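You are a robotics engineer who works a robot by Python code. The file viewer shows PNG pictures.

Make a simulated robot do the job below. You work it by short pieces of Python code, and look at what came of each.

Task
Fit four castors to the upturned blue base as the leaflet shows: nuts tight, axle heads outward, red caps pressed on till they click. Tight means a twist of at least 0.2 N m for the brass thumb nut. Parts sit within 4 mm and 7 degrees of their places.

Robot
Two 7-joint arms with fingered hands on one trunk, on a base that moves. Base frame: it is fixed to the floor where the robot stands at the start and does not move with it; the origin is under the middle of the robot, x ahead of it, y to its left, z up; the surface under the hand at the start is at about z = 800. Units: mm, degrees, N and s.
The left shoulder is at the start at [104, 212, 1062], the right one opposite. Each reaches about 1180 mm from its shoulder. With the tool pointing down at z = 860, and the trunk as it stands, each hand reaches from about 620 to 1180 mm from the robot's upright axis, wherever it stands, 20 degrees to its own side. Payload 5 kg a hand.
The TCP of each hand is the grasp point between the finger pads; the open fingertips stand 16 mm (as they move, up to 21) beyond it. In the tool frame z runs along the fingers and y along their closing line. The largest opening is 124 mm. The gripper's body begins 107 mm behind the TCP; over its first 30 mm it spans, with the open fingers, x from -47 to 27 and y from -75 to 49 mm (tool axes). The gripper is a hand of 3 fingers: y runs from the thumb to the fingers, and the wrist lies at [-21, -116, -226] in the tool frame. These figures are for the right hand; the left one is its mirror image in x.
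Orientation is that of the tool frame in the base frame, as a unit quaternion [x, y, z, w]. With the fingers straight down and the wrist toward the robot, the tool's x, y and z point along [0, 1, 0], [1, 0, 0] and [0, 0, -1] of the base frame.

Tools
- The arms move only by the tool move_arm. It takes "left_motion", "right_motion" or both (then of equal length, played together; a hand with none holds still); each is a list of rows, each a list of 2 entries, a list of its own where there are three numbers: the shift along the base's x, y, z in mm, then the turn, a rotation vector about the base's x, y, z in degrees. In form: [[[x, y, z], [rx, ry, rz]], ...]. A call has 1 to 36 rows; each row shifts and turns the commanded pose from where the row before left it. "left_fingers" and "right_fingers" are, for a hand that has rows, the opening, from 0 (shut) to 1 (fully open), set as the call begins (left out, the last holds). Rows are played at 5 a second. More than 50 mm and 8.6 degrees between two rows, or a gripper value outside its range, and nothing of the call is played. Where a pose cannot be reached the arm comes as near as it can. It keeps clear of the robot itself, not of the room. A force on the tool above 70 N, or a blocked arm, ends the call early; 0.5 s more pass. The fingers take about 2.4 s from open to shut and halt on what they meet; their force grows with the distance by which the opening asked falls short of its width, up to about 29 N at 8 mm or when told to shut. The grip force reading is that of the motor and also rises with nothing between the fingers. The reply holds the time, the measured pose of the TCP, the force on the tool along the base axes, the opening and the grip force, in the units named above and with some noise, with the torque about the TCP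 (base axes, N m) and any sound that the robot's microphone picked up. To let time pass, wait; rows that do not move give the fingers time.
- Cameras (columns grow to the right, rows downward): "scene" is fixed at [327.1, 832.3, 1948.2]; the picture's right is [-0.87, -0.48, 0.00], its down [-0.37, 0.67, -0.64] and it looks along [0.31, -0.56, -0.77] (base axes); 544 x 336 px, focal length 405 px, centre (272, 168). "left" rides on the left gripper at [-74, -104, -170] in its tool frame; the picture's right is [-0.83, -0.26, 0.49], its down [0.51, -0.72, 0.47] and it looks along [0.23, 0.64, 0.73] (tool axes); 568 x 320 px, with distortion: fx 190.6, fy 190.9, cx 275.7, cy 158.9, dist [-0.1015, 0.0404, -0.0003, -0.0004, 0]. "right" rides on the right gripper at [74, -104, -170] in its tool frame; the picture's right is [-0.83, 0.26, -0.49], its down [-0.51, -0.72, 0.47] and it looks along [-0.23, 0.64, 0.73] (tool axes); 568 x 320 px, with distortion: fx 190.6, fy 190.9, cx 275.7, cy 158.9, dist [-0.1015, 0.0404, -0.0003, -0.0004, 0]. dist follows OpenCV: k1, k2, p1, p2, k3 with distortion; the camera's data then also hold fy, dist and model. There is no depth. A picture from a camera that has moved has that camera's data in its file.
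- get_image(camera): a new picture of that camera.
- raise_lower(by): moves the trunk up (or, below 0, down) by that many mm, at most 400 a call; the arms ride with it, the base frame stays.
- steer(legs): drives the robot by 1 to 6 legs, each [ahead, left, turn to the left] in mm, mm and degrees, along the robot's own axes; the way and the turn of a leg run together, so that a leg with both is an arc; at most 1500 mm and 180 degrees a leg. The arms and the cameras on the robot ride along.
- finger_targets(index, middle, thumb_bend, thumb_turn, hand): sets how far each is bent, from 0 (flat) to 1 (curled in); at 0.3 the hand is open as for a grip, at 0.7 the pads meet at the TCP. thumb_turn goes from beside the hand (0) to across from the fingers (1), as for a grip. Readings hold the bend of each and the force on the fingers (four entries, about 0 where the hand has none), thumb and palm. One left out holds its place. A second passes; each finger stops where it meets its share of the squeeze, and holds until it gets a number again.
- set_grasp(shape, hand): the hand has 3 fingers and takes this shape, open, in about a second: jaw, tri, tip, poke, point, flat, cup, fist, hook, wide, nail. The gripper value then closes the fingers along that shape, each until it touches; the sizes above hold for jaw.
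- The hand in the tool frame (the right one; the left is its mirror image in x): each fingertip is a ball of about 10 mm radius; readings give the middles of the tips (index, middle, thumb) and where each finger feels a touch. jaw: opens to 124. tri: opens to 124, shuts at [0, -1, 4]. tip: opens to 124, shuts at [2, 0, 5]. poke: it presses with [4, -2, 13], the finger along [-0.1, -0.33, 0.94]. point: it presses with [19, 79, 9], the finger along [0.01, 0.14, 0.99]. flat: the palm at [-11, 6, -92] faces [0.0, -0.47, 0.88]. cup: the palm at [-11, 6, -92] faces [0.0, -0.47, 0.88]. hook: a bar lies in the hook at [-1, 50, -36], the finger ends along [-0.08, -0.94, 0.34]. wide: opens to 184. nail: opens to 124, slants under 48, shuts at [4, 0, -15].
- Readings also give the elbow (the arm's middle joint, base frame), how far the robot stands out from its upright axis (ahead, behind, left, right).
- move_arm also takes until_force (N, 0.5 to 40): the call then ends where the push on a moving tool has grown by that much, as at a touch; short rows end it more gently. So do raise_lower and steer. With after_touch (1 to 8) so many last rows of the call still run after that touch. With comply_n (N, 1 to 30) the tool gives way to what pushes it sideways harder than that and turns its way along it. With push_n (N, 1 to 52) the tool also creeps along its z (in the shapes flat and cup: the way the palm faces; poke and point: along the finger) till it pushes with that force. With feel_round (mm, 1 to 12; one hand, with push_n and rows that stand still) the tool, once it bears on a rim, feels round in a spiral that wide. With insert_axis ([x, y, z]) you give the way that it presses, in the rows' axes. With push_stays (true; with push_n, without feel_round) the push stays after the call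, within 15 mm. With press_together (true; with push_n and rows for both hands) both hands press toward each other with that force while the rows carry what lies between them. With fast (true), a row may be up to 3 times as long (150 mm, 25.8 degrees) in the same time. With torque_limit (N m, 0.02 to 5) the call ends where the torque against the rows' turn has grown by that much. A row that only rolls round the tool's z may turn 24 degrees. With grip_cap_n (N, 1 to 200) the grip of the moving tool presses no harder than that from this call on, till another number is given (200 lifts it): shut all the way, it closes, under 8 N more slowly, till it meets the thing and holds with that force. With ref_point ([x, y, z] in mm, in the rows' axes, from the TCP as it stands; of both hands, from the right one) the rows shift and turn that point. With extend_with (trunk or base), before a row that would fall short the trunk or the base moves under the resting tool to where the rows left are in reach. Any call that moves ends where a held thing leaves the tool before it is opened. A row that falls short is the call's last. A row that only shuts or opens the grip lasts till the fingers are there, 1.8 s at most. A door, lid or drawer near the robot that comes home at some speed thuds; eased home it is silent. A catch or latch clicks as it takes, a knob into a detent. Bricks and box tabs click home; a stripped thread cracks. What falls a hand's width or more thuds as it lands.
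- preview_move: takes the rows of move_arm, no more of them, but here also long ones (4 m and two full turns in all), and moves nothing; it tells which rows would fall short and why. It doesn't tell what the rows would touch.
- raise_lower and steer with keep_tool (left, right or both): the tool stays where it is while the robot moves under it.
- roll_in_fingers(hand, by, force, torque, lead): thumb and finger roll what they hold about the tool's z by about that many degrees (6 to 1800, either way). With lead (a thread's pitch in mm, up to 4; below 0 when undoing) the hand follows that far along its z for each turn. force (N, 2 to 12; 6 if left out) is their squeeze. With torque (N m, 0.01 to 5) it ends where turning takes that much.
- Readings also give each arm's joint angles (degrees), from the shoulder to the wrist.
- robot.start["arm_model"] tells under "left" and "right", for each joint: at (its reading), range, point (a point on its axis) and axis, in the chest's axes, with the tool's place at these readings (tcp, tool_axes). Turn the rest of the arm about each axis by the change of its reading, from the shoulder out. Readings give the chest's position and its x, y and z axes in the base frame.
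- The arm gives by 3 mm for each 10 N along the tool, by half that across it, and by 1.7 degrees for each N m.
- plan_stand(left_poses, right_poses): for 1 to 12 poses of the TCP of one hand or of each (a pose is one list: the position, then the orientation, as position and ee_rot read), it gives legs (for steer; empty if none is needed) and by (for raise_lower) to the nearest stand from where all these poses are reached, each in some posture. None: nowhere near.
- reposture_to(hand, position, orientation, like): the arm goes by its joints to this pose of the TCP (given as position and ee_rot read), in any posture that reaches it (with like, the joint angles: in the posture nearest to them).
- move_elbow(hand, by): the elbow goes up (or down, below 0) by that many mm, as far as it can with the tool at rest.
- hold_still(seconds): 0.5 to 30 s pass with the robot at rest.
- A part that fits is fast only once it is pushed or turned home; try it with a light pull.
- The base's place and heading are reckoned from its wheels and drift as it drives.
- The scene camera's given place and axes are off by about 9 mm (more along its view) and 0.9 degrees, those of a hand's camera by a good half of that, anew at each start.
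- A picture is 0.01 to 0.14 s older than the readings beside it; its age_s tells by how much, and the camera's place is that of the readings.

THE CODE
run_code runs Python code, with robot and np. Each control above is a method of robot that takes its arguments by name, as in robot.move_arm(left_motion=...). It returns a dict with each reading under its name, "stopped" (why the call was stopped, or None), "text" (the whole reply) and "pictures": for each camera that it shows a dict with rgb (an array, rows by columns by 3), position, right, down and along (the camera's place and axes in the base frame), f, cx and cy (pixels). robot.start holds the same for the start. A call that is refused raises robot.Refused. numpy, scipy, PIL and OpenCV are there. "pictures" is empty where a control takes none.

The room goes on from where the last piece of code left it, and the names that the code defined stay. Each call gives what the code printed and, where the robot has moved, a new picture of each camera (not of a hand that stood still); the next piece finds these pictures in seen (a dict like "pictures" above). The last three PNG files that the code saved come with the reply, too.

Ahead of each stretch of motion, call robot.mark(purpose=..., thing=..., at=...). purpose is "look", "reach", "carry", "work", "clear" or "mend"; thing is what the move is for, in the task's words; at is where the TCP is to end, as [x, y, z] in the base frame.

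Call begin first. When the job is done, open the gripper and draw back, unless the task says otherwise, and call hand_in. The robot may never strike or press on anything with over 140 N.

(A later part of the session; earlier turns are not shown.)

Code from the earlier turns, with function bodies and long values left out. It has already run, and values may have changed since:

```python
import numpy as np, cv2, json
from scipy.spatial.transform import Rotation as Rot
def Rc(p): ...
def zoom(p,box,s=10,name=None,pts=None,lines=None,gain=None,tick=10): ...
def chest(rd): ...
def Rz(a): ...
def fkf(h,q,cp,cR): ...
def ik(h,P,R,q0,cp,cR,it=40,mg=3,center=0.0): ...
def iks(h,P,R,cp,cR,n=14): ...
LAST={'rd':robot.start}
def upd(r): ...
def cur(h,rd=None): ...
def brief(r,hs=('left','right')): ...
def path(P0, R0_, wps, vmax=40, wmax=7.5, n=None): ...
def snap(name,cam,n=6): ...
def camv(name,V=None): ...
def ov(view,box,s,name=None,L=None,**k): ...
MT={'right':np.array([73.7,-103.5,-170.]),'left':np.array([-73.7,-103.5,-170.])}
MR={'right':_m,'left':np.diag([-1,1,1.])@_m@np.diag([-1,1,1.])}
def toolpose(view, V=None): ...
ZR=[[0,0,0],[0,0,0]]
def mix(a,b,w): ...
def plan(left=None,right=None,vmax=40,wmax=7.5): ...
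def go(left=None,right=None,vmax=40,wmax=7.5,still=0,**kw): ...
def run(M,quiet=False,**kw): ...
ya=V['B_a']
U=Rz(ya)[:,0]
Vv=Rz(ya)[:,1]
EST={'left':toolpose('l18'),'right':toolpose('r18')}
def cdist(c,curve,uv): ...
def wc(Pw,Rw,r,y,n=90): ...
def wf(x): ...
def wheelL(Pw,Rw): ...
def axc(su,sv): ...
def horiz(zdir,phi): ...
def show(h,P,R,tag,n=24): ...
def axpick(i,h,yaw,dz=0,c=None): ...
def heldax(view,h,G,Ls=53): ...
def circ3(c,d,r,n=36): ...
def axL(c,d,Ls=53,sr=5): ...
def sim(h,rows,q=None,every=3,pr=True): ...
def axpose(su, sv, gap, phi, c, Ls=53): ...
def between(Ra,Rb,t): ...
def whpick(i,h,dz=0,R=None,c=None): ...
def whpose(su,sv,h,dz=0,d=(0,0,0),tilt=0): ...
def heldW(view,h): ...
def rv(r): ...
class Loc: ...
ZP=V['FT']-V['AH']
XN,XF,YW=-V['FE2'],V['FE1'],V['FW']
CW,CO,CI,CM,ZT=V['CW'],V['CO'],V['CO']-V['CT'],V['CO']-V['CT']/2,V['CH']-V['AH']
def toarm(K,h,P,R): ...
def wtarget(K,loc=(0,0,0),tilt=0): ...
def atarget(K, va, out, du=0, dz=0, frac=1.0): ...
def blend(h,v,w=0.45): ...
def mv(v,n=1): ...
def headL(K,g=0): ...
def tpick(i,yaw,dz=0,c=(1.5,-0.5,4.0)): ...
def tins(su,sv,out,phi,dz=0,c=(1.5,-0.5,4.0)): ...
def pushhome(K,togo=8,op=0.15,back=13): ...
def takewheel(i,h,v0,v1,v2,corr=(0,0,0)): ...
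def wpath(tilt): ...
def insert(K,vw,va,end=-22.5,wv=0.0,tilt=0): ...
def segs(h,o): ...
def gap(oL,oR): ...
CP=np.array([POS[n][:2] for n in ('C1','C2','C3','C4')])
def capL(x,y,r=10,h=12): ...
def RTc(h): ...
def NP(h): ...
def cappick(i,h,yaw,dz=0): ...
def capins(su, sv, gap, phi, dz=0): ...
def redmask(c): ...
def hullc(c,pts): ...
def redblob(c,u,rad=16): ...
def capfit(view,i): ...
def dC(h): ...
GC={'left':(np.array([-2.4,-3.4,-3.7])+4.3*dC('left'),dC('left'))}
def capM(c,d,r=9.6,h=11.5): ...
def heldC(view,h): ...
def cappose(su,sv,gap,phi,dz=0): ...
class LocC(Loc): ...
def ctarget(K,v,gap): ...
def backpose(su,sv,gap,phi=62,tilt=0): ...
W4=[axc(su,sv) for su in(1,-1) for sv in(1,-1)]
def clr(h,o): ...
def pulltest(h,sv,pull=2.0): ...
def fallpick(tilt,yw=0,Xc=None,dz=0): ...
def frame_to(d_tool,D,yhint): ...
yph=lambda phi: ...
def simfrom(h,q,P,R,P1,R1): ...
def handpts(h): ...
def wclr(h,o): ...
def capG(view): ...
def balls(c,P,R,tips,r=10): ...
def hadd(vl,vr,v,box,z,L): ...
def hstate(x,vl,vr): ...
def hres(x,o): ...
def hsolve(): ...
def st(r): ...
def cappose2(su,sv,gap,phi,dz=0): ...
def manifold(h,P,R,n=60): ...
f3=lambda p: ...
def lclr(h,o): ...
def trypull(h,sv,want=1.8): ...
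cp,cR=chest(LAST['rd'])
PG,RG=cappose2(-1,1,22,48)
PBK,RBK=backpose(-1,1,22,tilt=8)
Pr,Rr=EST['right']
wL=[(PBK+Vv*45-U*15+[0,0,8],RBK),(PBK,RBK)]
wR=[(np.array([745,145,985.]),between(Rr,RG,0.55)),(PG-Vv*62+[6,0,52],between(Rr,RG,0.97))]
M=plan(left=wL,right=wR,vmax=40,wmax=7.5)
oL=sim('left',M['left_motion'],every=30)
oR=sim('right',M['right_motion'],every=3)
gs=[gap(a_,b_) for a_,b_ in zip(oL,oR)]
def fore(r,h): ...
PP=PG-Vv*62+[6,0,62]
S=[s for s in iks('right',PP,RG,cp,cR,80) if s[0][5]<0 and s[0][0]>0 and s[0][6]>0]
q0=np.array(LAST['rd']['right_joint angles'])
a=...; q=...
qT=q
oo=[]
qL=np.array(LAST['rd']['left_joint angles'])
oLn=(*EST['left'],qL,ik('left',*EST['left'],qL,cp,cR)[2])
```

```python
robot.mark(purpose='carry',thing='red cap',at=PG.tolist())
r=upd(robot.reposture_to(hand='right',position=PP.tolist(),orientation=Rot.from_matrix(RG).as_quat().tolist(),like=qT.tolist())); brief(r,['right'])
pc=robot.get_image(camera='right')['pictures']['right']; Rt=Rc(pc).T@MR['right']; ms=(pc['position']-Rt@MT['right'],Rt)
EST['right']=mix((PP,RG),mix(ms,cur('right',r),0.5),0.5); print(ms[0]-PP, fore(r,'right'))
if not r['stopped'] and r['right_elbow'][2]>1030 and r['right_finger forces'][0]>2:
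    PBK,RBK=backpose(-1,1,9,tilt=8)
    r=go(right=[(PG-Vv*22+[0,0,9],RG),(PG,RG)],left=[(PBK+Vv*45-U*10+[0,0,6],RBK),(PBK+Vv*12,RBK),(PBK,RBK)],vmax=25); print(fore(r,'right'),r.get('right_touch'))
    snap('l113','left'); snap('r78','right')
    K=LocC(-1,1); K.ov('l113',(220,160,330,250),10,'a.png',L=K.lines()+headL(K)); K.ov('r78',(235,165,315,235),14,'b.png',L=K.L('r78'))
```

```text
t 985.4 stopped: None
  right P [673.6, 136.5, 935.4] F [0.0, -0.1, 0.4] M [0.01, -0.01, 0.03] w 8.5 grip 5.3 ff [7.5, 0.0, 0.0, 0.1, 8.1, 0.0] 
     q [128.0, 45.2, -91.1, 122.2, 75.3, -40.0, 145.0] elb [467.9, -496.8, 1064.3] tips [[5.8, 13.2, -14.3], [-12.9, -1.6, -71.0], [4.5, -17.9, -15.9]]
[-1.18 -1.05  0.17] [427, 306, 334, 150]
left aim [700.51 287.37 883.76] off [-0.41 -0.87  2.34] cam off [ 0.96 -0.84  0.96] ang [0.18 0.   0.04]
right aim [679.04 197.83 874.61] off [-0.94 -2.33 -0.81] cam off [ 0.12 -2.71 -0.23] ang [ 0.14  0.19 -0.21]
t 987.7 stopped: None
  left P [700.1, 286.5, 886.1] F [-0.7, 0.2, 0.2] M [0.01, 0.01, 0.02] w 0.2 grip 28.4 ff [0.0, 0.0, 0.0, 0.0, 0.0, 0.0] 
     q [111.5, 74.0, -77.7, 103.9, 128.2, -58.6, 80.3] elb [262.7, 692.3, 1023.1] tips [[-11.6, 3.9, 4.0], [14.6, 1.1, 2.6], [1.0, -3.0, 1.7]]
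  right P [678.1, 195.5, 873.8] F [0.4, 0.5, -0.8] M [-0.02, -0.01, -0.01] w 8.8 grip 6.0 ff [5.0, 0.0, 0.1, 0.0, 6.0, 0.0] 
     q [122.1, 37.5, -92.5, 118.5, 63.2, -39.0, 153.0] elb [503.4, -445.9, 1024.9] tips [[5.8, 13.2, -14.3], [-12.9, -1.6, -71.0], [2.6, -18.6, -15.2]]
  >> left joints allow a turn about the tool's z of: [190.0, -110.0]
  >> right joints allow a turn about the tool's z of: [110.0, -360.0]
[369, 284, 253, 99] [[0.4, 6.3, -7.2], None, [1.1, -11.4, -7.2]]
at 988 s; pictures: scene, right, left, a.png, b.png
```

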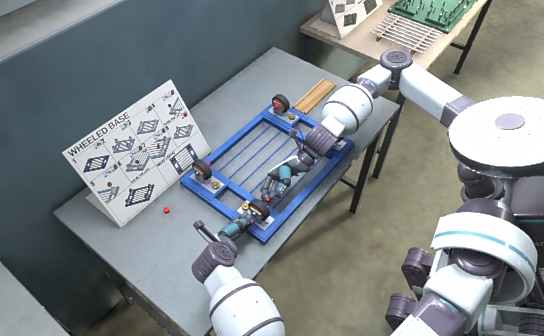

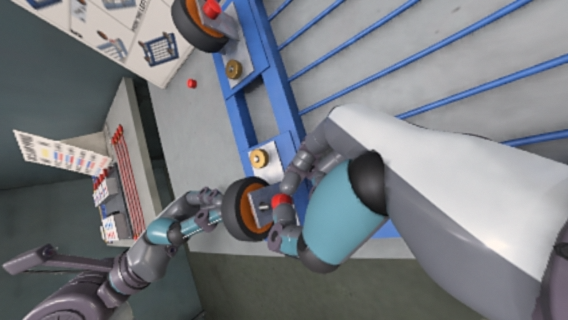

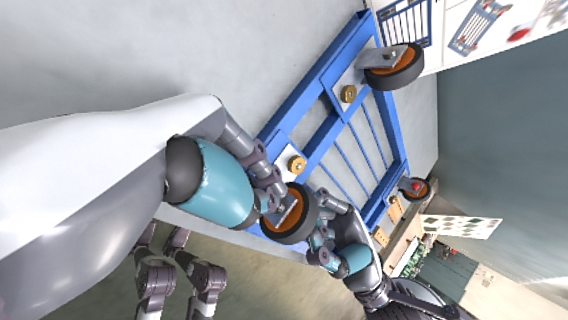

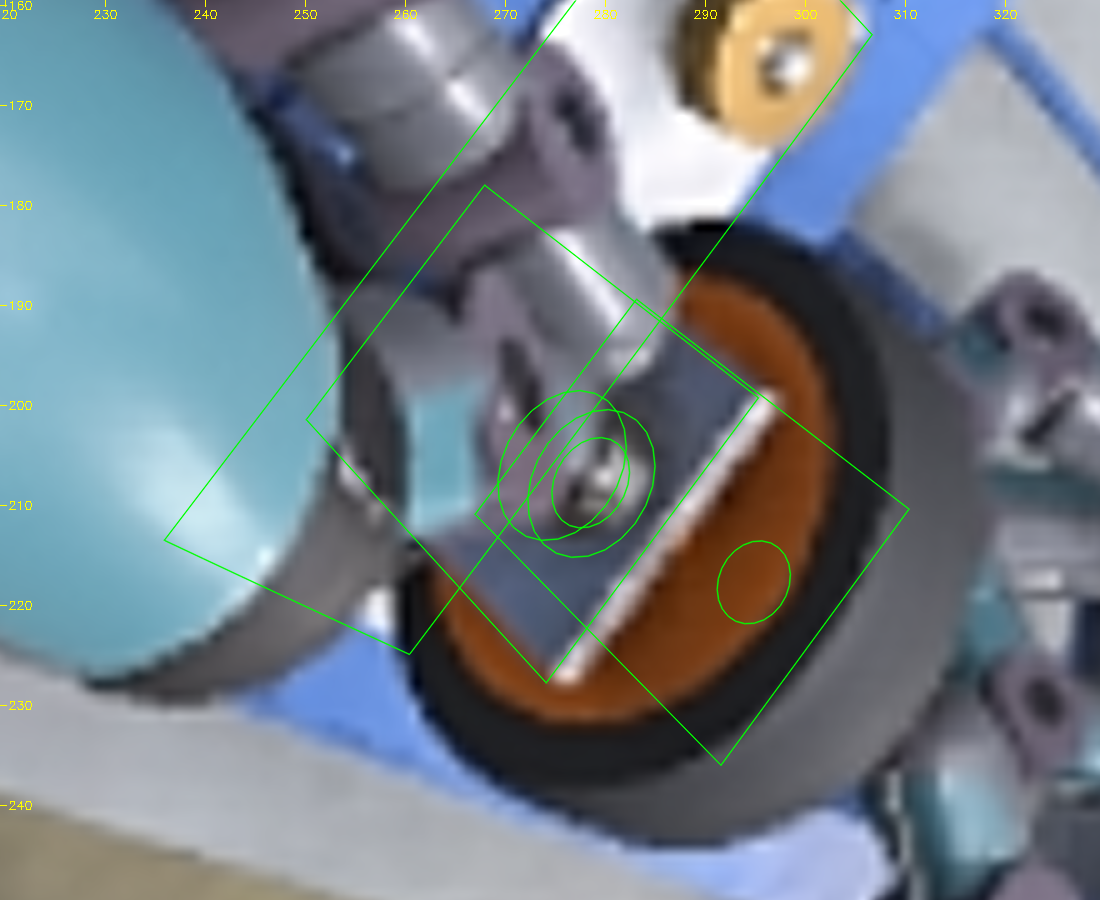

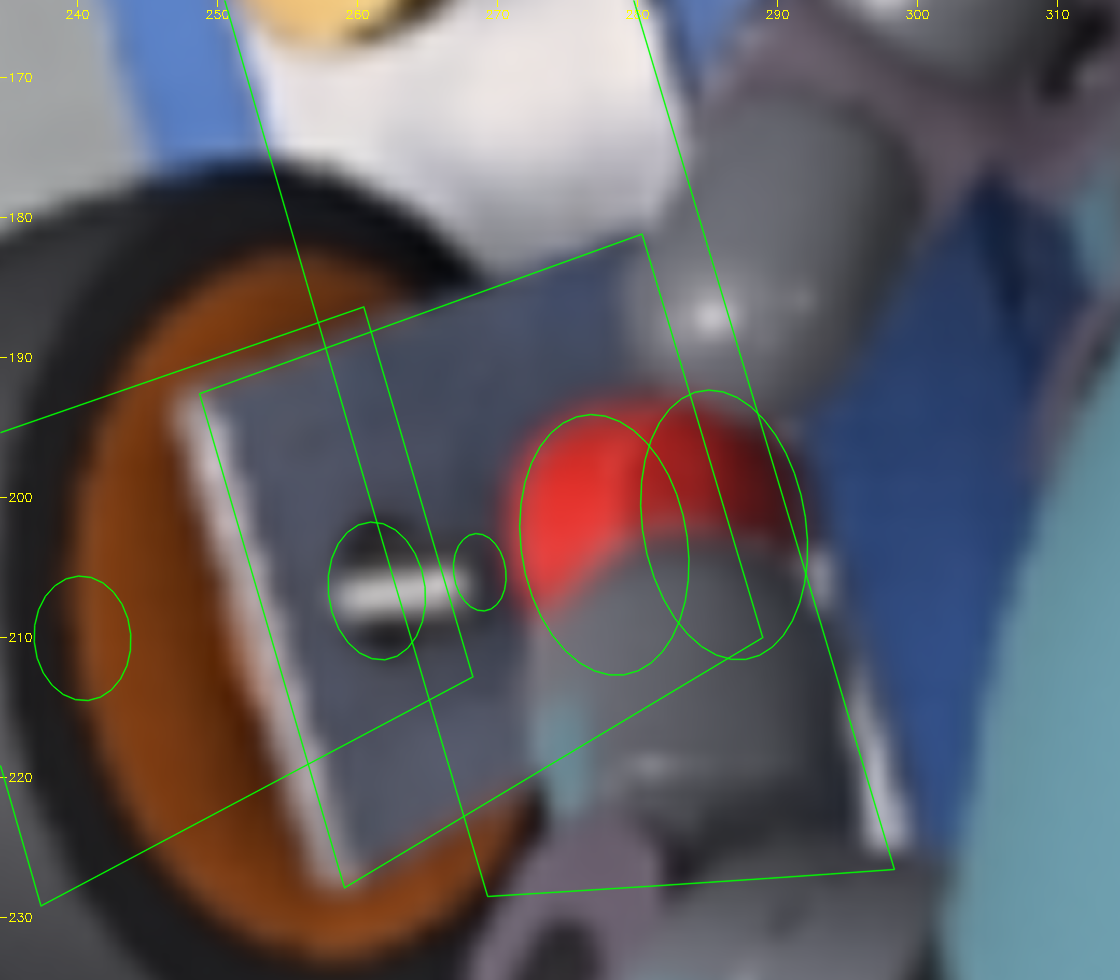

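```python
K=LocC(-1,1); K.par['cr']=(np.zeros(3),np.array([3.5,3.5,3.5]))
K.add('r78',(235,165),14,[('p',[-CW,-CO,ZT],(206,385)),('p',[CW,-CO,ZT],(352,878)),('p',[-CW,-CI,ZT],(168,400),0.5),('p',[CW,-CI,ZT],(315,895),0.5),
 ('l',[[-CW,-CO,ZP],[-CW,-CO,ZT]],[(300,350),(560,257)]),('l',[[CW,-CO,ZP],[CW,-CO,ZT]],[(420,840),(510,785)]),('p',[0,-CO,0],(382,585),0.5),('l',[[XN,-YW,ZP],[XF,-YW,ZP]],[(688,130),(908,840)],0.5),('l',[[XN,YW,ZP],[XF,YW,ZP]],[(240,40),(275,150)],0.5),
 ('cap',11.5,[(625,500),(650,425),(770,450),(805,530)],0.45),('cap',0,[(500,520),(520,460),(570,412),(520,610)])])
K.solve(); K.rep('r78'); print(K.gc())
K.ov('r78',(245,175,305,232),18,'a.png',L=K.L('r78'))
print((ctarget(K,'r78',3)[0]-toolpose('r78')[0])@Rz(ya), toolpose('r78')[0]-EST['right'][0])
```

```text
cost 7.7 n 26 {'at': [-0.0, -29.8, -0.6], 'rightt': [-0.36, 1.43, -0.54], 'rightr': [0.1, 0.09, -0.09]}
rim minus tip u,v,z; slopes [  0.33 -11.79   0.35   1.79  -2.39] sd [0.56 1.41 1.08 2.04 2.09] tip [ -0.  -29.8  -0.6]
(array([ 5.38, -2.59,  0.66]), array([0.33, 0.05, 0.94]))
[-0.39  8.91 -0.4 ] [ 0.09 -2.03 -0.17]
at 988 s; pictures: a.png
```

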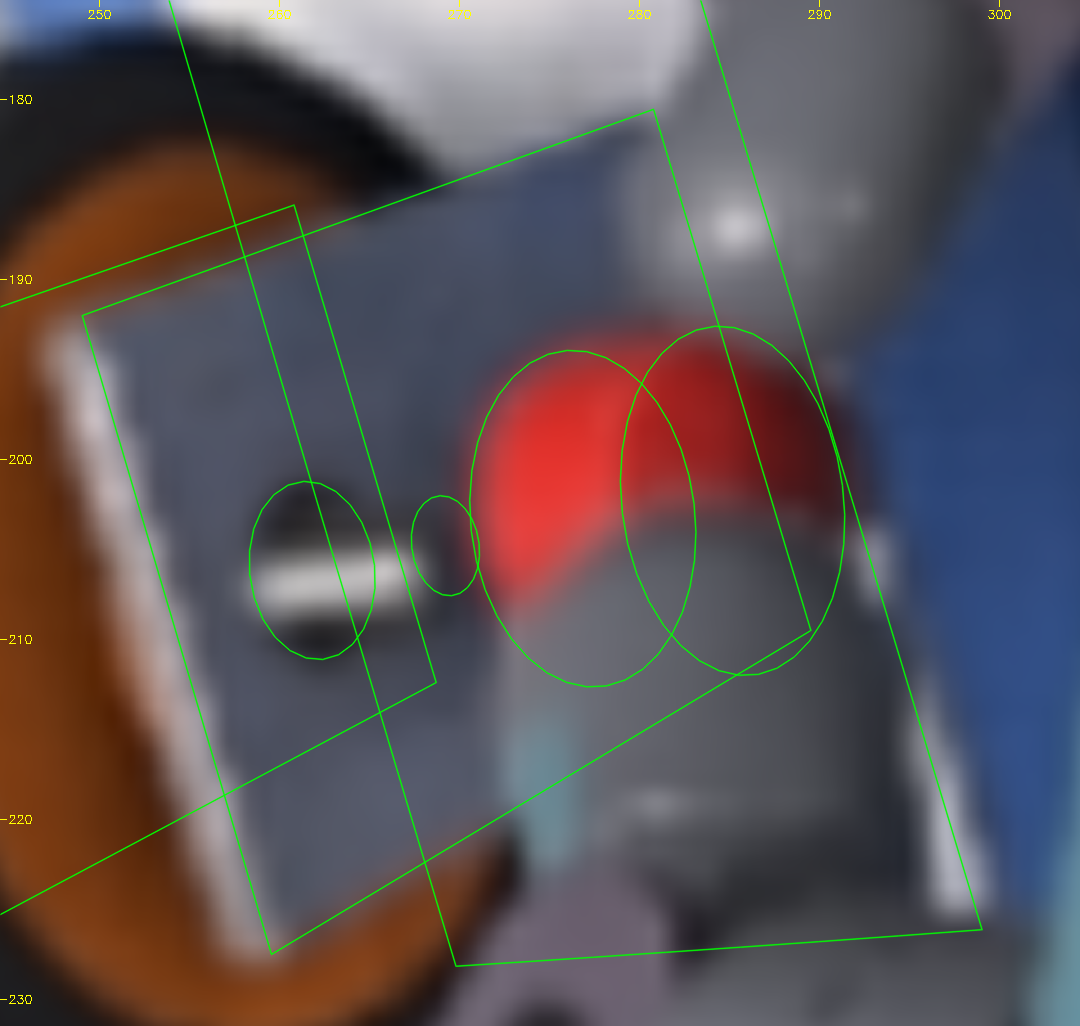

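```python
robot.mark(purpose='work',thing='red cap',at=(EST['right'][0]+Vv*21).tolist())
PA=EST['right'][0].copy()
r=run({'left_motion':mv(-Vv*4.5+np.array([0,0,-1.3]),3),'right_motion':mv(Vv*7.5-U*0.2+np.array([0,0,-0.2]),3)},until_force=3,quiet=True); print(r['stopped'],r['left_ft_force'],r['right_ft_force'])
r=run({'left_motion':[ZR]*6},push_n=9,push_stays=True); print(r.get('left_touch'))
r=run({'right_motion':[ZR]*6},right_fingers=0,grip_cap_n=20,push_n=9,feel_round=3,insert_axis=(Vv).tolist())
print(r.get('right_touch'),(EST['right'][0]-PA)@Rz(ya))
snap('r79','right'); K.view('r79'); K.ov('r79',(245,170,310,230),16,'a.png',L=K.L('r79')); print(K.cstate('r79'))
```

```text
None [0.3, -0.2, 0.4] [0.5, -0.7, 0.2]
left aim [700.15 282.5  882.68] off [-1.05 -3.   -0.48] cam off [ 0.54 -2.34 -0.6 ] ang [0.02 0.04 0.12]
t 990.0 stopped: None
  left P [699.1, 279.5, 882.2] F [0.5, 9.7, 1.8] M [-0.05, 0.03, -0.02] w 0.2 grip 29.3 ff [0.0, 0.0, 0.0, 0.0, 0.1, 0.0] 
     q [111.1, 73.6, -77.6, 104.5, 127.6, -57.7, 81.1] elb [266.3, 690.0, 1024.0] tips [[-11.6, 3.9, 4.0], [14.3, 2.5, 2.9], [1.1, -2.1, 1.1]]
  >> left joints allow a turn about the tool's z of: [200.0, -110.0]
None
right aim [679.96 204.56 874.74] off [ 2.44 13.04  0.56] cam off [ 2.32 10.74  0.96] ang [ 0.75 -0.13 -0.13]
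t 994.3 stopped: stopped in row 6 (right hand): it sank and bears again, or is held from two sides; the commanded pose is now the measured one
  right P [682.4, 217.6, 875.3] F [-0.3, -4.3, 0.0] M [-0.01, -0.01, -0.03] w 9.1 grip 19.7 ff [16.6, 0.0, 0.1, 0.0, 19.1, 0.1] 
     q [120.7, 35.1, -91.1, 117.1, 61.5, -39.7, 154.1] elb [513.0, -427.7, 1015.0] tips [[7.1, 13.5, -13.2], [-12.9, -2.5, -71.9], [3.1, -17.7, -17.9]]
  >> right joints allow a turn about the tool's z of: [110.0, -360.0]
  >> the right tool went since the first touch: [1.7, 9.4, 0.8]
  >> heard: snap
  >> stopped in row 6 (right hand): it sank and bears again, or is held from two sides; the commanded pose is now the measured one
[[1.9, 8.7, -5.5], None, [2.3, -10.4, -9.0]] [-0.2  19.58  0.95]
[-0.23  8.42  1.73  1.81 -1.7 ]
at 995 s; pictures: scene, right, left, a.png
```

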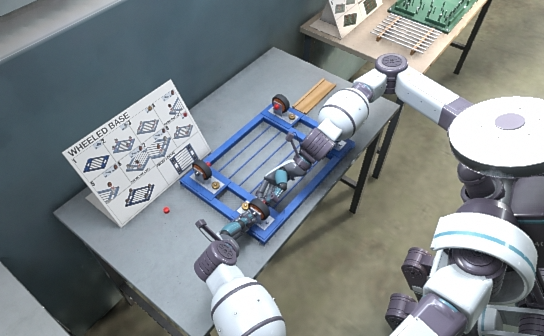

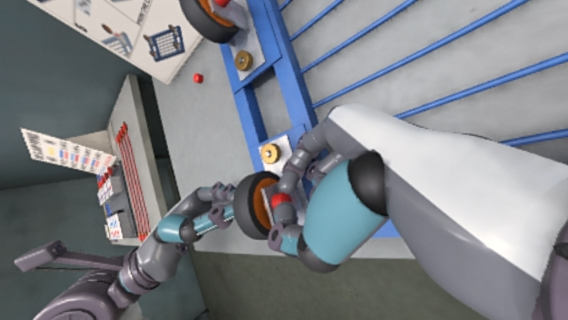

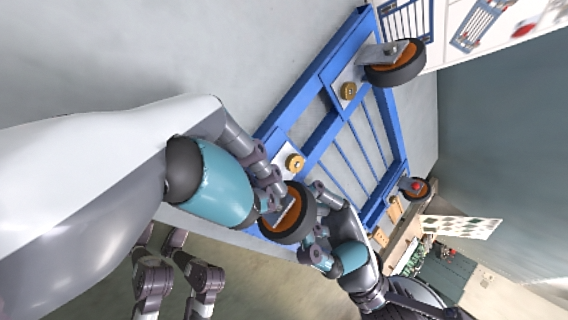

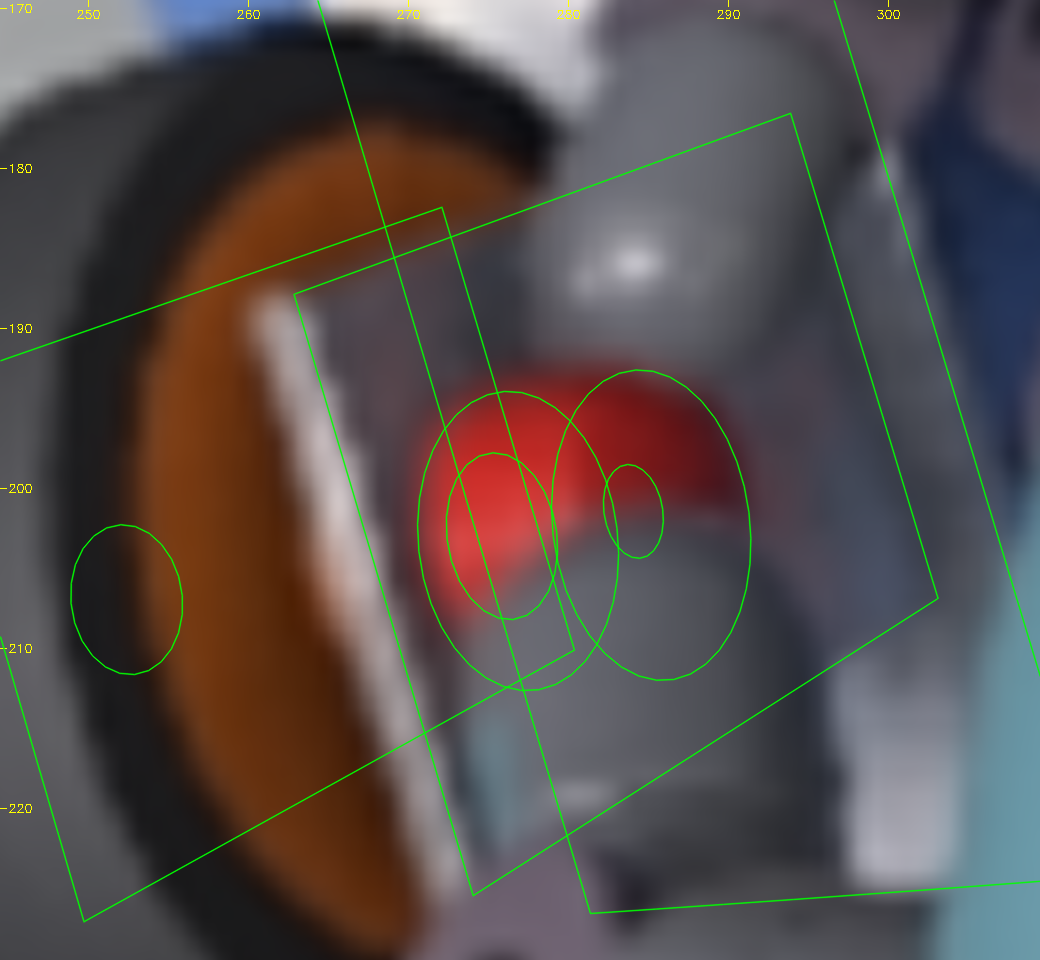

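```python
def trypull(h,sv,want=1.8):
    o=-sv*Vv; k=h+'_motion'; tot=0
    for d in (2.0,0.9,0.9,0.9,0.9,0.8):
        r=run({k:mv(o*d,1)+[ZR]*3},quiet=True); tot+=d; F=np.array(r[h+'_mean force']); heard=[l for l in r['text'].split('\n') if 'heard' in l]
        print('drew',round(tot,1),'pull',round(-F@o,1),F,heard)
        if heard: return r,False
        if -F@o>want: break
    ok=-F@o>want
    if ok:
        Fl=F-o*(F@o); r=run({k:mv(np.clip(Fl*0.15,-1,1)-o*min(1.5,0.45*abs(F@o)),1)+[ZR]*3},quiet=True); print('eased',r[h+'_mean force'],[l for l in r['text'].split('\n') if 'heard' in l])
    return r,ok
robot.mark(purpose='work',thing='red cap',at=(EST['right'][0]-Vv*3).tolist())
r,ok=trypull('right',1); print(ok)
if ok and np.linalg.norm(r['right_mean force'])<4:
    robot.mark(purpose='clear',thing='red cap',at=(EST['right'][0]-Vv*60).tolist())
    r=run({'right_motion':[ZR]*5},right_fingers=0.3); print(r.get('right_touch'))
snap('r80','right'); zoom(camv('r80'),(240,160,320,240),12,'a.png',gain=True)
```

```text
drew 2.0 pull -1.6 [-0.28 -1.56 -0.15] []
drew 2.9 pull -0.4 [-0.8  -0.27 -0.4 ] []
drew 3.8 pull 3.2 [0.63 3.13 0.32] []
eased [-0.34, -0.38, -0.08] []
True
right aim [682.32 214.77 875.79] off [-0.92  0.73 -0.39] cam off [-0.7  -0.12  0.82] ang [0.   0.06 0.08]
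t 1001.7 stopped: None
  right P [681.4, 215.5, 875.4] F [-0.8, -0.3, 0.3] M [-0.01, 0.03, -0.01] w 37.2 grip 0.2 ff [0.1, 0.0, 0.1, 0.1, 0.0, 0.0] 
     q [120.6, 35.2, -90.9, 117.1, 61.6, -39.7, 153.9] elb [514.4, -430.4, 1014.9] tips [[3.9, 28.4, -14.8], [-13.5, -3.9, -56.5], [1.5, -30.0, -16.2]]
  >> right joints allow a turn about the tool's z of: [110.0, -360.0]
None
at 1002 s; pictures: scene, right, a.png
```

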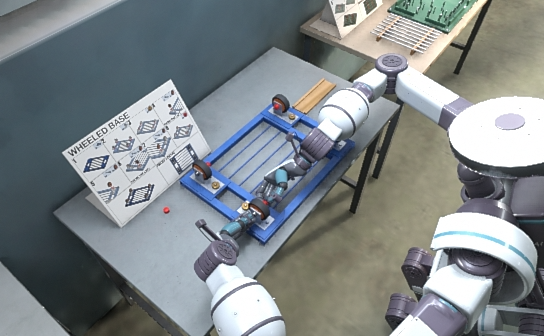

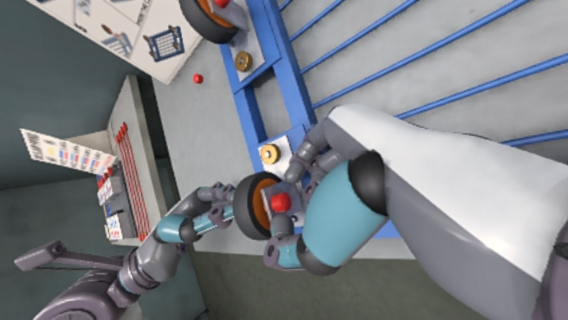

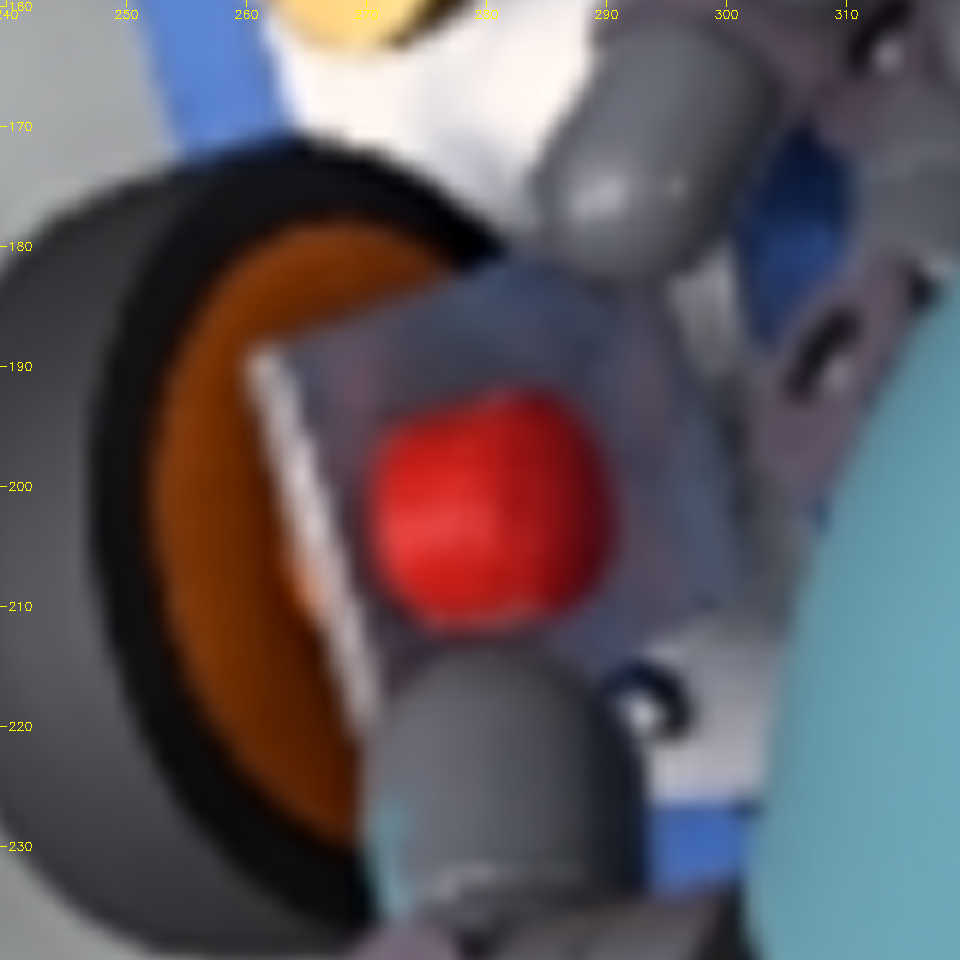

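```python
cp,cR=chest(LAST['rd'])
PBK,RBK=backpose(-1,-1,9,tilt=8); PC,RC=cappick(1,'left',ya-28)
Pl,Rl=EST['left']; Pr,Rr=EST['right']
wL=[(Pl+Vv*25+[0,0,3],Rl),(Pl+Vv*55+[45,0,65],between(Rl,RC,0.25)),(PC+[-85,20,150],between(Rl,RC,0.85))]
wR=[(Pr-Vv*30,Rr),(Pr-Vv*100+[0,0,60],between(Rr,RBK,0.2)),(np.array([640,-60,1000.]),between(Rr,RBK,0.6)),(PBK-Vv*45+[0,0,125],RBK)]
M=plan(left=wL,right=wR,vmax=45,wmax=7.5)
oL=sim('left',M['left_motion'],every=4); oR=sim('right',M['right_motion'],every=2); print([gap(a,b) for a,b in zip(oL,oR)],wclr('left',oL),wclr('right',oR),clr('right',oR),lclr('left',oL),sep='\n')
a=simfrom('right',oR[-1][2],*wR[-1],PBK,RBK); print(np.round(a[0]),round(a[3]),a[2][3])
a=simfrom('left',oL[-1][2],*wL[-1],PC,RC); print(np.round(a[0]),round(a[3]),a[2][3],lclr('left',[(PC,RC,a[0],a[2])]))
print(robot.preview_move(**M)['text'][:400])
```

```text
0 [704. 302. 885.] q [111.  75. -77. 103. 129. -60.  79.] e 0.7 elb [ 260.  694. 1025.] wr [ 668.  522. 1008.] tip [694. 246. 876.]
4 [744. 330. 941.] q [120.  68. -74.  93. 119. -75.  64.] e 0.0 elb [ 318.  671. 1044.] wr [ 729.  520. 1110.] tip [723. 282. 916.]
8 [791. 348. 950.] q [125.  60. -74.  86. 106. -80.  44.] e 0.9 elb [ 370.  641. 1060.] wr [ 775.  491. 1160.] tip [768. 316. 907.]
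12 [842. 363. 952.] q [128.  56. -75.  83.  94. -79.  23.] e 0.9 elb [ 403.  617. 1074.] wr [ 799.  454. 1186.] tip [826. 350. 898.]
16 [894. 372. 952.] q [129.  53. -77.  83.  84. -72.   4.] e 0.5 elb [ 419.  603. 1079.] wr [ 809.  422. 1187.] tip [891. 377. 895.]
17 [899. 373. 952.] q [129.  53. -77.  83.  83. -71.   2.] e 0.1 elb [ 421.  602. 1078.] wr [ 810.  420. 1186.] tip [898. 379. 895.]
0 [679. 198. 876.] q [121.  38. -91. 119.  62. -39. 153.] e 0.4 elb [ 505. -444. 1017.] wr [605. -13. 997.] tip [674. 255. 864.]
2 [670. 150. 900.] q [123.  44. -90. 123.  67. -39. 152.] e 0.0 elb [ 475. -487. 1034.] wr [ 593.  -60. 1021.] tip [667. 207. 889.]
4 [662. 101. 944.] q [126.  50. -89. 126.  75. -41. 150.] e 0.0 elb [ 439. -527. 1059.] wr [ 579. -107. 1065.] tip [661. 158. 933.]
6 [654.  43. 973.] q [129.  58. -87. 129.  83. -42. 145.] e 0.0 elb [ 389. -569. 1071.] wr [ 566. -163. 1093.] tip [655. 100. 962.]
8 [646. -19. 993.] q [130.  66. -86. 130.  92. -43. 139.] e 0.0 elb [ 332. -605. 1077.] wr [ 553. -223. 1114.] tip [649.  38. 984.]
10 [ 637.  -81. 1002.] q [130.  74. -84. 131. 100. -45. 132.] e 0.0 elb [ 271. -632. 1075.] wr [ 539. -283. 1123.] tip [641. -24. 992.]
12 [ 626. -144. 1005.] q [130.  82. -83. 130. 108. -47. 124.] e 0.0 elb [ 210. -650. 1072.] wr [ 524. -343. 1127.] tip [632. -87. 996.]
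14 [ 613. -207. 1008.] q [129.  89. -83. 129. 115. -50. 116.] e 0.0 elb [ 151. -660. 1070.] wr [ 508. -404. 1130.] tip [ 622. -150.  999.]
16 [ 602. -263. 1009.] q [130.  95. -83. 126. 121. -53. 109.] e 0.9 elb [ 104. -662. 1068.] wr [ 493. -458. 1131.] tip [ 612. -207. 1001.]
17 [ 599. -276. 1009.] q [130.  96. -83. 126. 122. -54. 108.] e 0.3 elb [  95. -662. 1068.] wr [ 490. -470. 1131.] tip [ 609. -220. 1001.]
[37, 74, 108, 139, 173, 209, 248, 287, 327, 366, 405, 444, 481, 505, 530, 557, 578, 590]
[54, 65, 76, 88, 100, 108, 115, 122, 130, 138, 146, 148, 146, 144, 143, 142, 141, 141]
[31, 56, 81, 105, 131, 102, 73, 48, 36, 35, 36, 37, 38, 52, 68, 85, 103, 113]
[-32, -8, 18, 49, 80, 98, 89, 79, 68, 59, 53, 55, 56, 53, 56, 66, 78, 85]
[269, 267, 267, 267, 266, 260, 252, 245, 238, 230, 224, 217, 210, 202, 195, 188, 182, 179]
[121.  92. -92. 129. 112. -38. 107.] 15 [ 125.93 -661.34 1060.2 ]
[119.  47. -82.  77.  71. -51. -11.] 51 [ 455.71  565.04 1017.37] [32]
every row is in reach
left fingertips at the last pose, as now bent (base frame): [[896.0, 355.0, 947.0], [906.0, 380.0, 950.0], [897.0, 369.0, 951.0]]
right fingertips at the last pose, as now bent (base frame): [[613.0, -296.0, 986.0], [576.0, -329.0, 1013.0], [585.0, -285.0, 1037.0]]
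at 1006 s; pictures: scene
```

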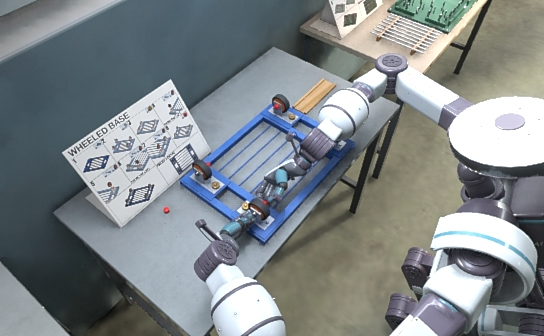

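```python
robot.mark(purpose='reach',thing='red cap',at=PC.tolist())
r=run(M)
if not r['stopped']:
    r=upd(robot.set_grasp(shape='nail',hand='left')); r=upd(robot.set_grasp(shape='jaw',hand='right')); print(r['stopped'],r['left_gripper_width'],r['right_gripper_width'])
    snap('l114','left'); snap('r81','right')
    for h,v in (('right','r81'),('left','l114')):
        m=mix(toolpose(v),cur(h,r),0.4); print(h,m[0]-EST[h][0]); EST[h]=mix(EST[h],m,0.85)
    Pl,Rl=EST['left']; Pr,Rr=EST['right']; n=15
    M={'left_motion':path(Pl,Rl,[(PC+[-15,4,85],RC),(PC+[0,0,40],RC)],n=n),'right_motion':path(Pr,Rr,[(PBK-Vv*38+[0,0,58],RBK),(PBK-Vv*16+[0,0,7],RBK),(PBK-Vv*3,RBK)],n=n)}
    r=run(M,left_fingers=0.27,right_fingers=0,grip_cap_n=200)
    snap('l115','left'); snap('r82','right'); print(CP[1],capfit('l115',1))
    ov('l115',(220,120,360,260),8,'a.png',L=capL(*CP[1],r=9.6,h=11.5))
    K=LocC(-1,-1); K.ov('r82',(230,160,340,250),10,'b.png',L=K.lines()+headL(K))
```

```text
left aim [899.46 373.02 952.37] off [-2.36 -5.02 -1.17] cam off [-2.16 -6.48 -1.62] ang [ 0.42 -0.03 -0.24]
right aim [ 599.14 -276.26 1008.76] off [-1.14 -0.44 -1.46] cam off [ 0.32 -1.46 -0.29] ang [-0.11  0.15  0.05]
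t 1010.6 stopped: None
  left P [897.1, 368.0, 951.2] F [0.0, -0.3, 0.8] M [0.01, 0.01, 0.0] w 0.2 grip 29.3 ff [0.0, 0.0, 0.1, 0.1, 0.1, 0.0] 
     q [129.0, 52.6, -77.4, 83.4, 82.5, -71.1, 2.4] elb [420.2, 601.0, 1081.4] tips [[-12.3, 4.0, 3.9], [15.0, 1.3, 3.4], [1.1, -2.1, 1.1]]
  right P [598.0, -276.7, 1007.3] F [0.1, -0.3, -0.3] M [-0.02, 0.04, -0.02] w 37.2 grip 0.0 ff [0.1, 0.0, 0.0, 0.0, 0.1, 0.1] 
     q [128.0, 95.5, -81.1, 125.5, 121.9, -54.0, 108.1] elb [93.7, -663.6, 1068.2] tips [[3.9, 28.4, -14.8], [-13.5, -3.9, -56.5], [1.5, -30.0, -16.2]]
  >> left joints allow a turn about the tool's z of: [90.0, -170.0]
  >> right joints allow a turn about the tool's z of: [100.0, -50.0]
None 115.5 112.1
right [-0.05 -0.49 -0.81]
left [-1.68 -4.31 -1.21]
left aim [984.46 353.02 842.37] off [1.24 0.28 0.43] cam off [ 0.93 -0.03  0.16] ang [-0.27 -0.05 -0.25]
right aim [ 606.57 -234.92  883.76] off [-0.07 -0.08 -1.46] cam off [-0.57 -0.55 -0.97] ang [-0.07  0.06 -0.26]
t 1017.0 stopped: None
  left P [985.7, 353.3, 842.8] F [0.5, -0.9, -0.2] M [0.02, 0.0, 0.04] w 32.9 grip 0.0 ff [0.0, 0.1, 0.1, 0.0, 0.0, 0.1] 
     q [121.5, 46.5, -80.8, 76.1, 73.0, -53.9, -12.6] elb [458.7, 562.5, 1035.2] tips [[-4.1, 27.1, -14.1], [12.7, -3.4, -56.9], [-3.1, -27.3, -15.8]]
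  right P [606.5, -235.0, 882.3] F [-0.1, 0.0, 1.4] M [-0.01, 0.02, 0.02] w 23.2 grip 0.0 ff [0.1, 0.0, 0.1, 0.0, 0.0, 0.0] 
     q [116.3, 91.9, -87.6, 128.4, 111.8, -37.7, 107.2] elb [122.6, -664.0, 1063.8] tips [[8.7, 19.2, 5.2], [-16.1, 17.9, 5.3], [-0.8, -26.5, 3.6]]
  >> left joints allow a turn about the tool's z of: [80.0, -180.0]
  >> right joints allow a turn about the tool's z of: [110.0, -30.0]
cap 1 [-0.83 -1.82] area ratio 0.95
[980.82 349.37] [980.   347.55]
at 1018 s; pictures: scene, right, left, a.png, b.png
```

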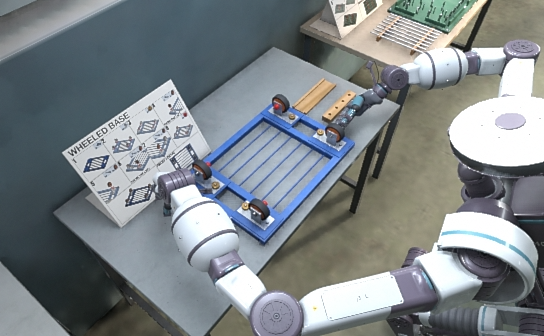

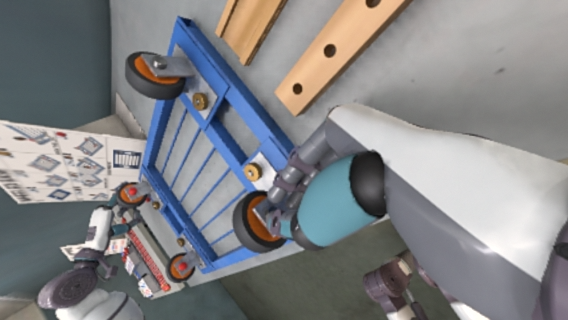

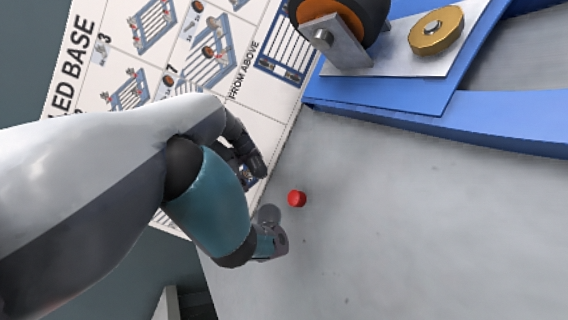

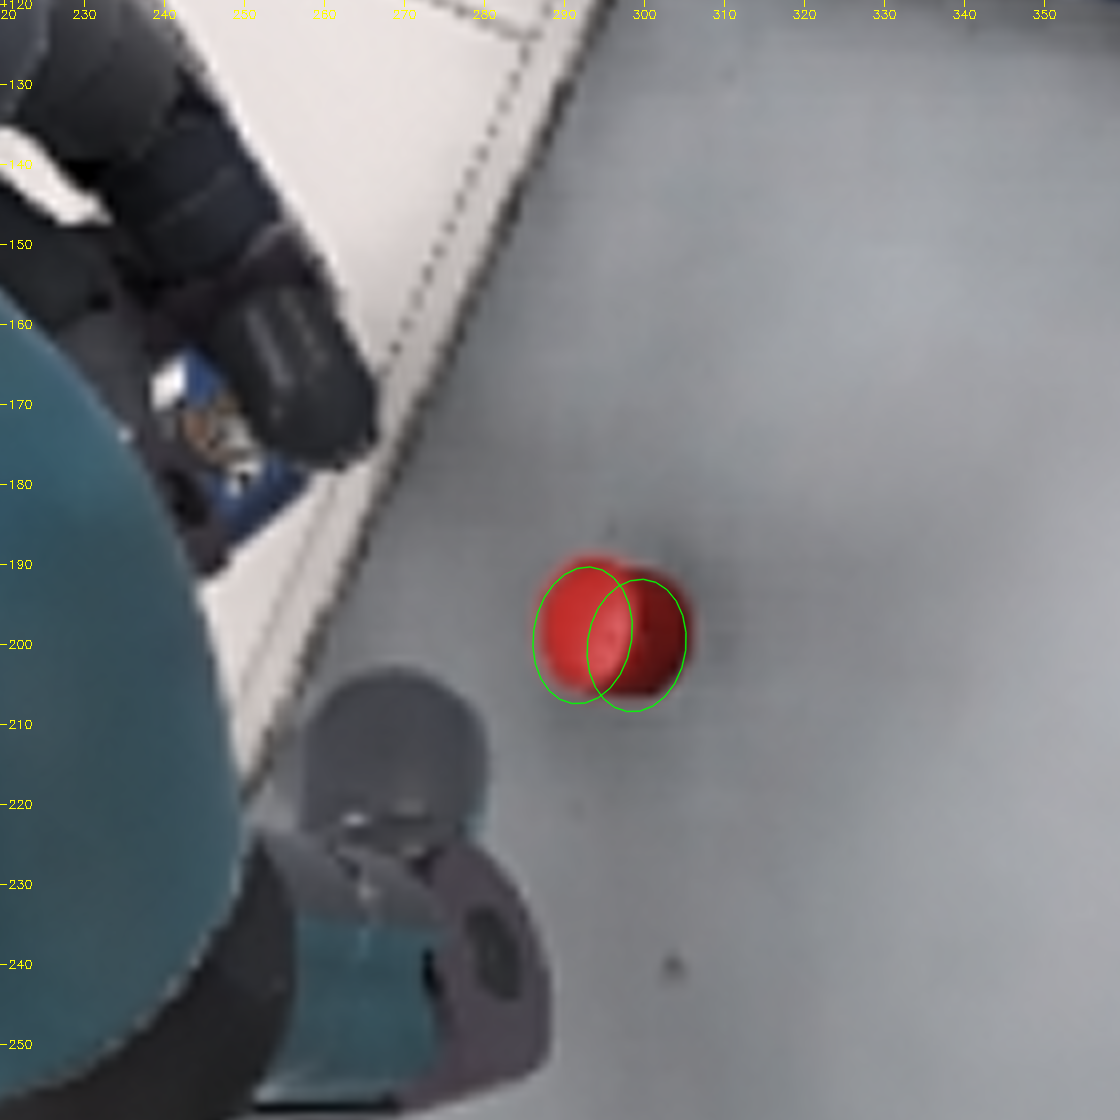

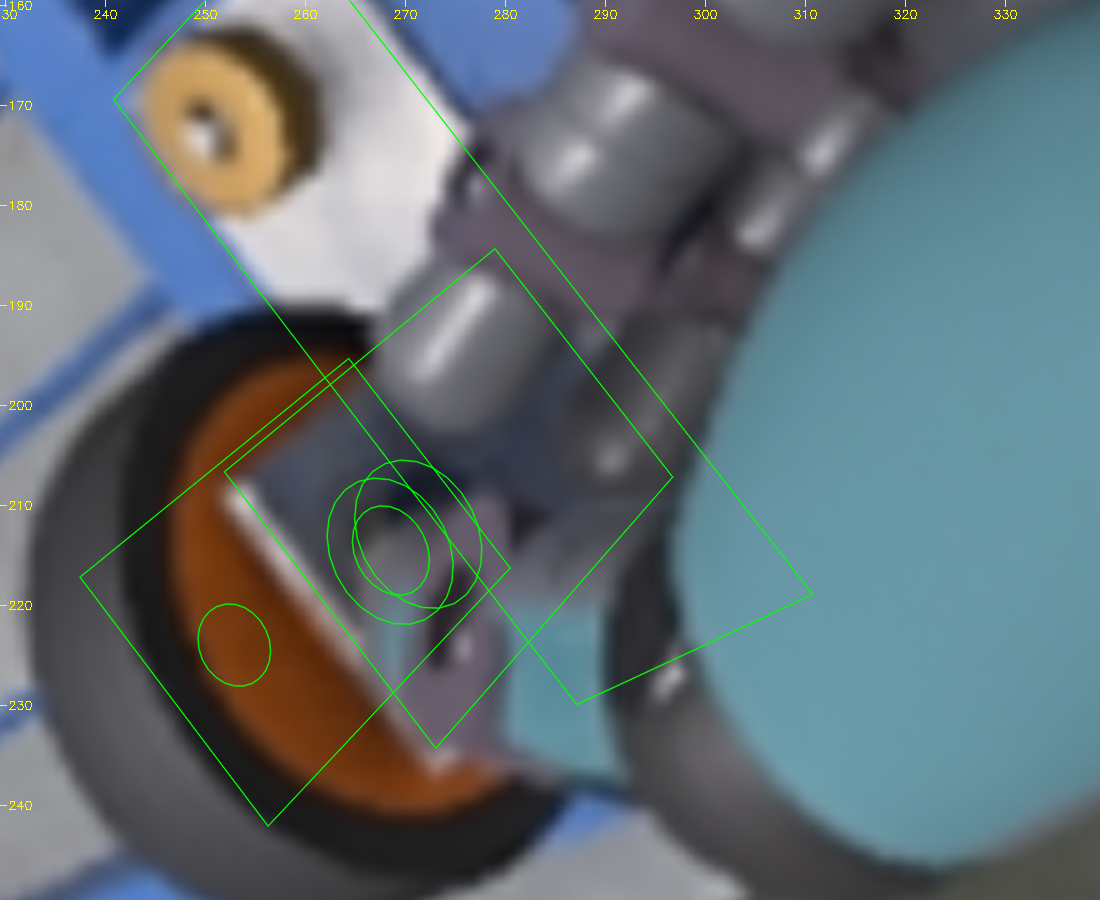

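```python
CP[1]=capfit('l115',1); blend('left','l115',0.5)
PC,RC=cappick(1,'left',ya-28); PC=PC+RC[:,1]*1.5
robot.mark(purpose='reach',thing='red cap',at=PC.tolist())
r=go(left=[(PC+[0,0,10],RC)],vmax=20,quiet=True); print(r['stopped'],r.get('left_touch'))
r=go(left=[(PC,RC)],vmax=4,until_force=3); print(r['right_gripper_width'],r['right_ft_force'],r['right_finger forces'])
snap('l116','left'); ov('l116',(225,160,315,240),11,'a.png',L=capL(*CP[1],r=9.6,h=11.5))
P,R=toolpose('l116'); xy=capfit('l116',1); print(R.T@(np.r_[xy,801]-P))
```

```text
cap 1 [-0.83 -1.82] area ratio 0.95
None None
left aim [984.81 350.26 802.37] off [-0.61  0.24  0.63] cam off [0.52 0.57 0.92] ang [ 0.26  0.08 -0.17]
t 1020.1 stopped: None
  left P [984.2, 350.5, 803.0] F [0.3, 0.2, 0.4] M [-0.04, 0.0, 0.0] w 32.9 grip 0.0 ff [0.1, 0.0, 0.0, 0.0, 0.0, 0.1] 
     q [118.7, 46.1, -81.0, 76.1, 70.7, -51.9, -11.6] elb [455.7, 561.2, 1017.0] tips [[-4.1, 27.1, -14.1], [12.7, -3.4, -56.9], [-3.1, -27.3, -15.8]]
  >> left joints allow a turn about the tool's z of: [80.0, -180.0]
0.0 [0.5, 0.7, 1.0] [0.0, 0.0, 0.0, 0.0, 0.0, 0.1]
cap 1 [0.32 0.76] area ratio 0.84
[-5.57 -2.35  0.4 ]
at 1020 s; pictures: scene, right, left, a.png
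```

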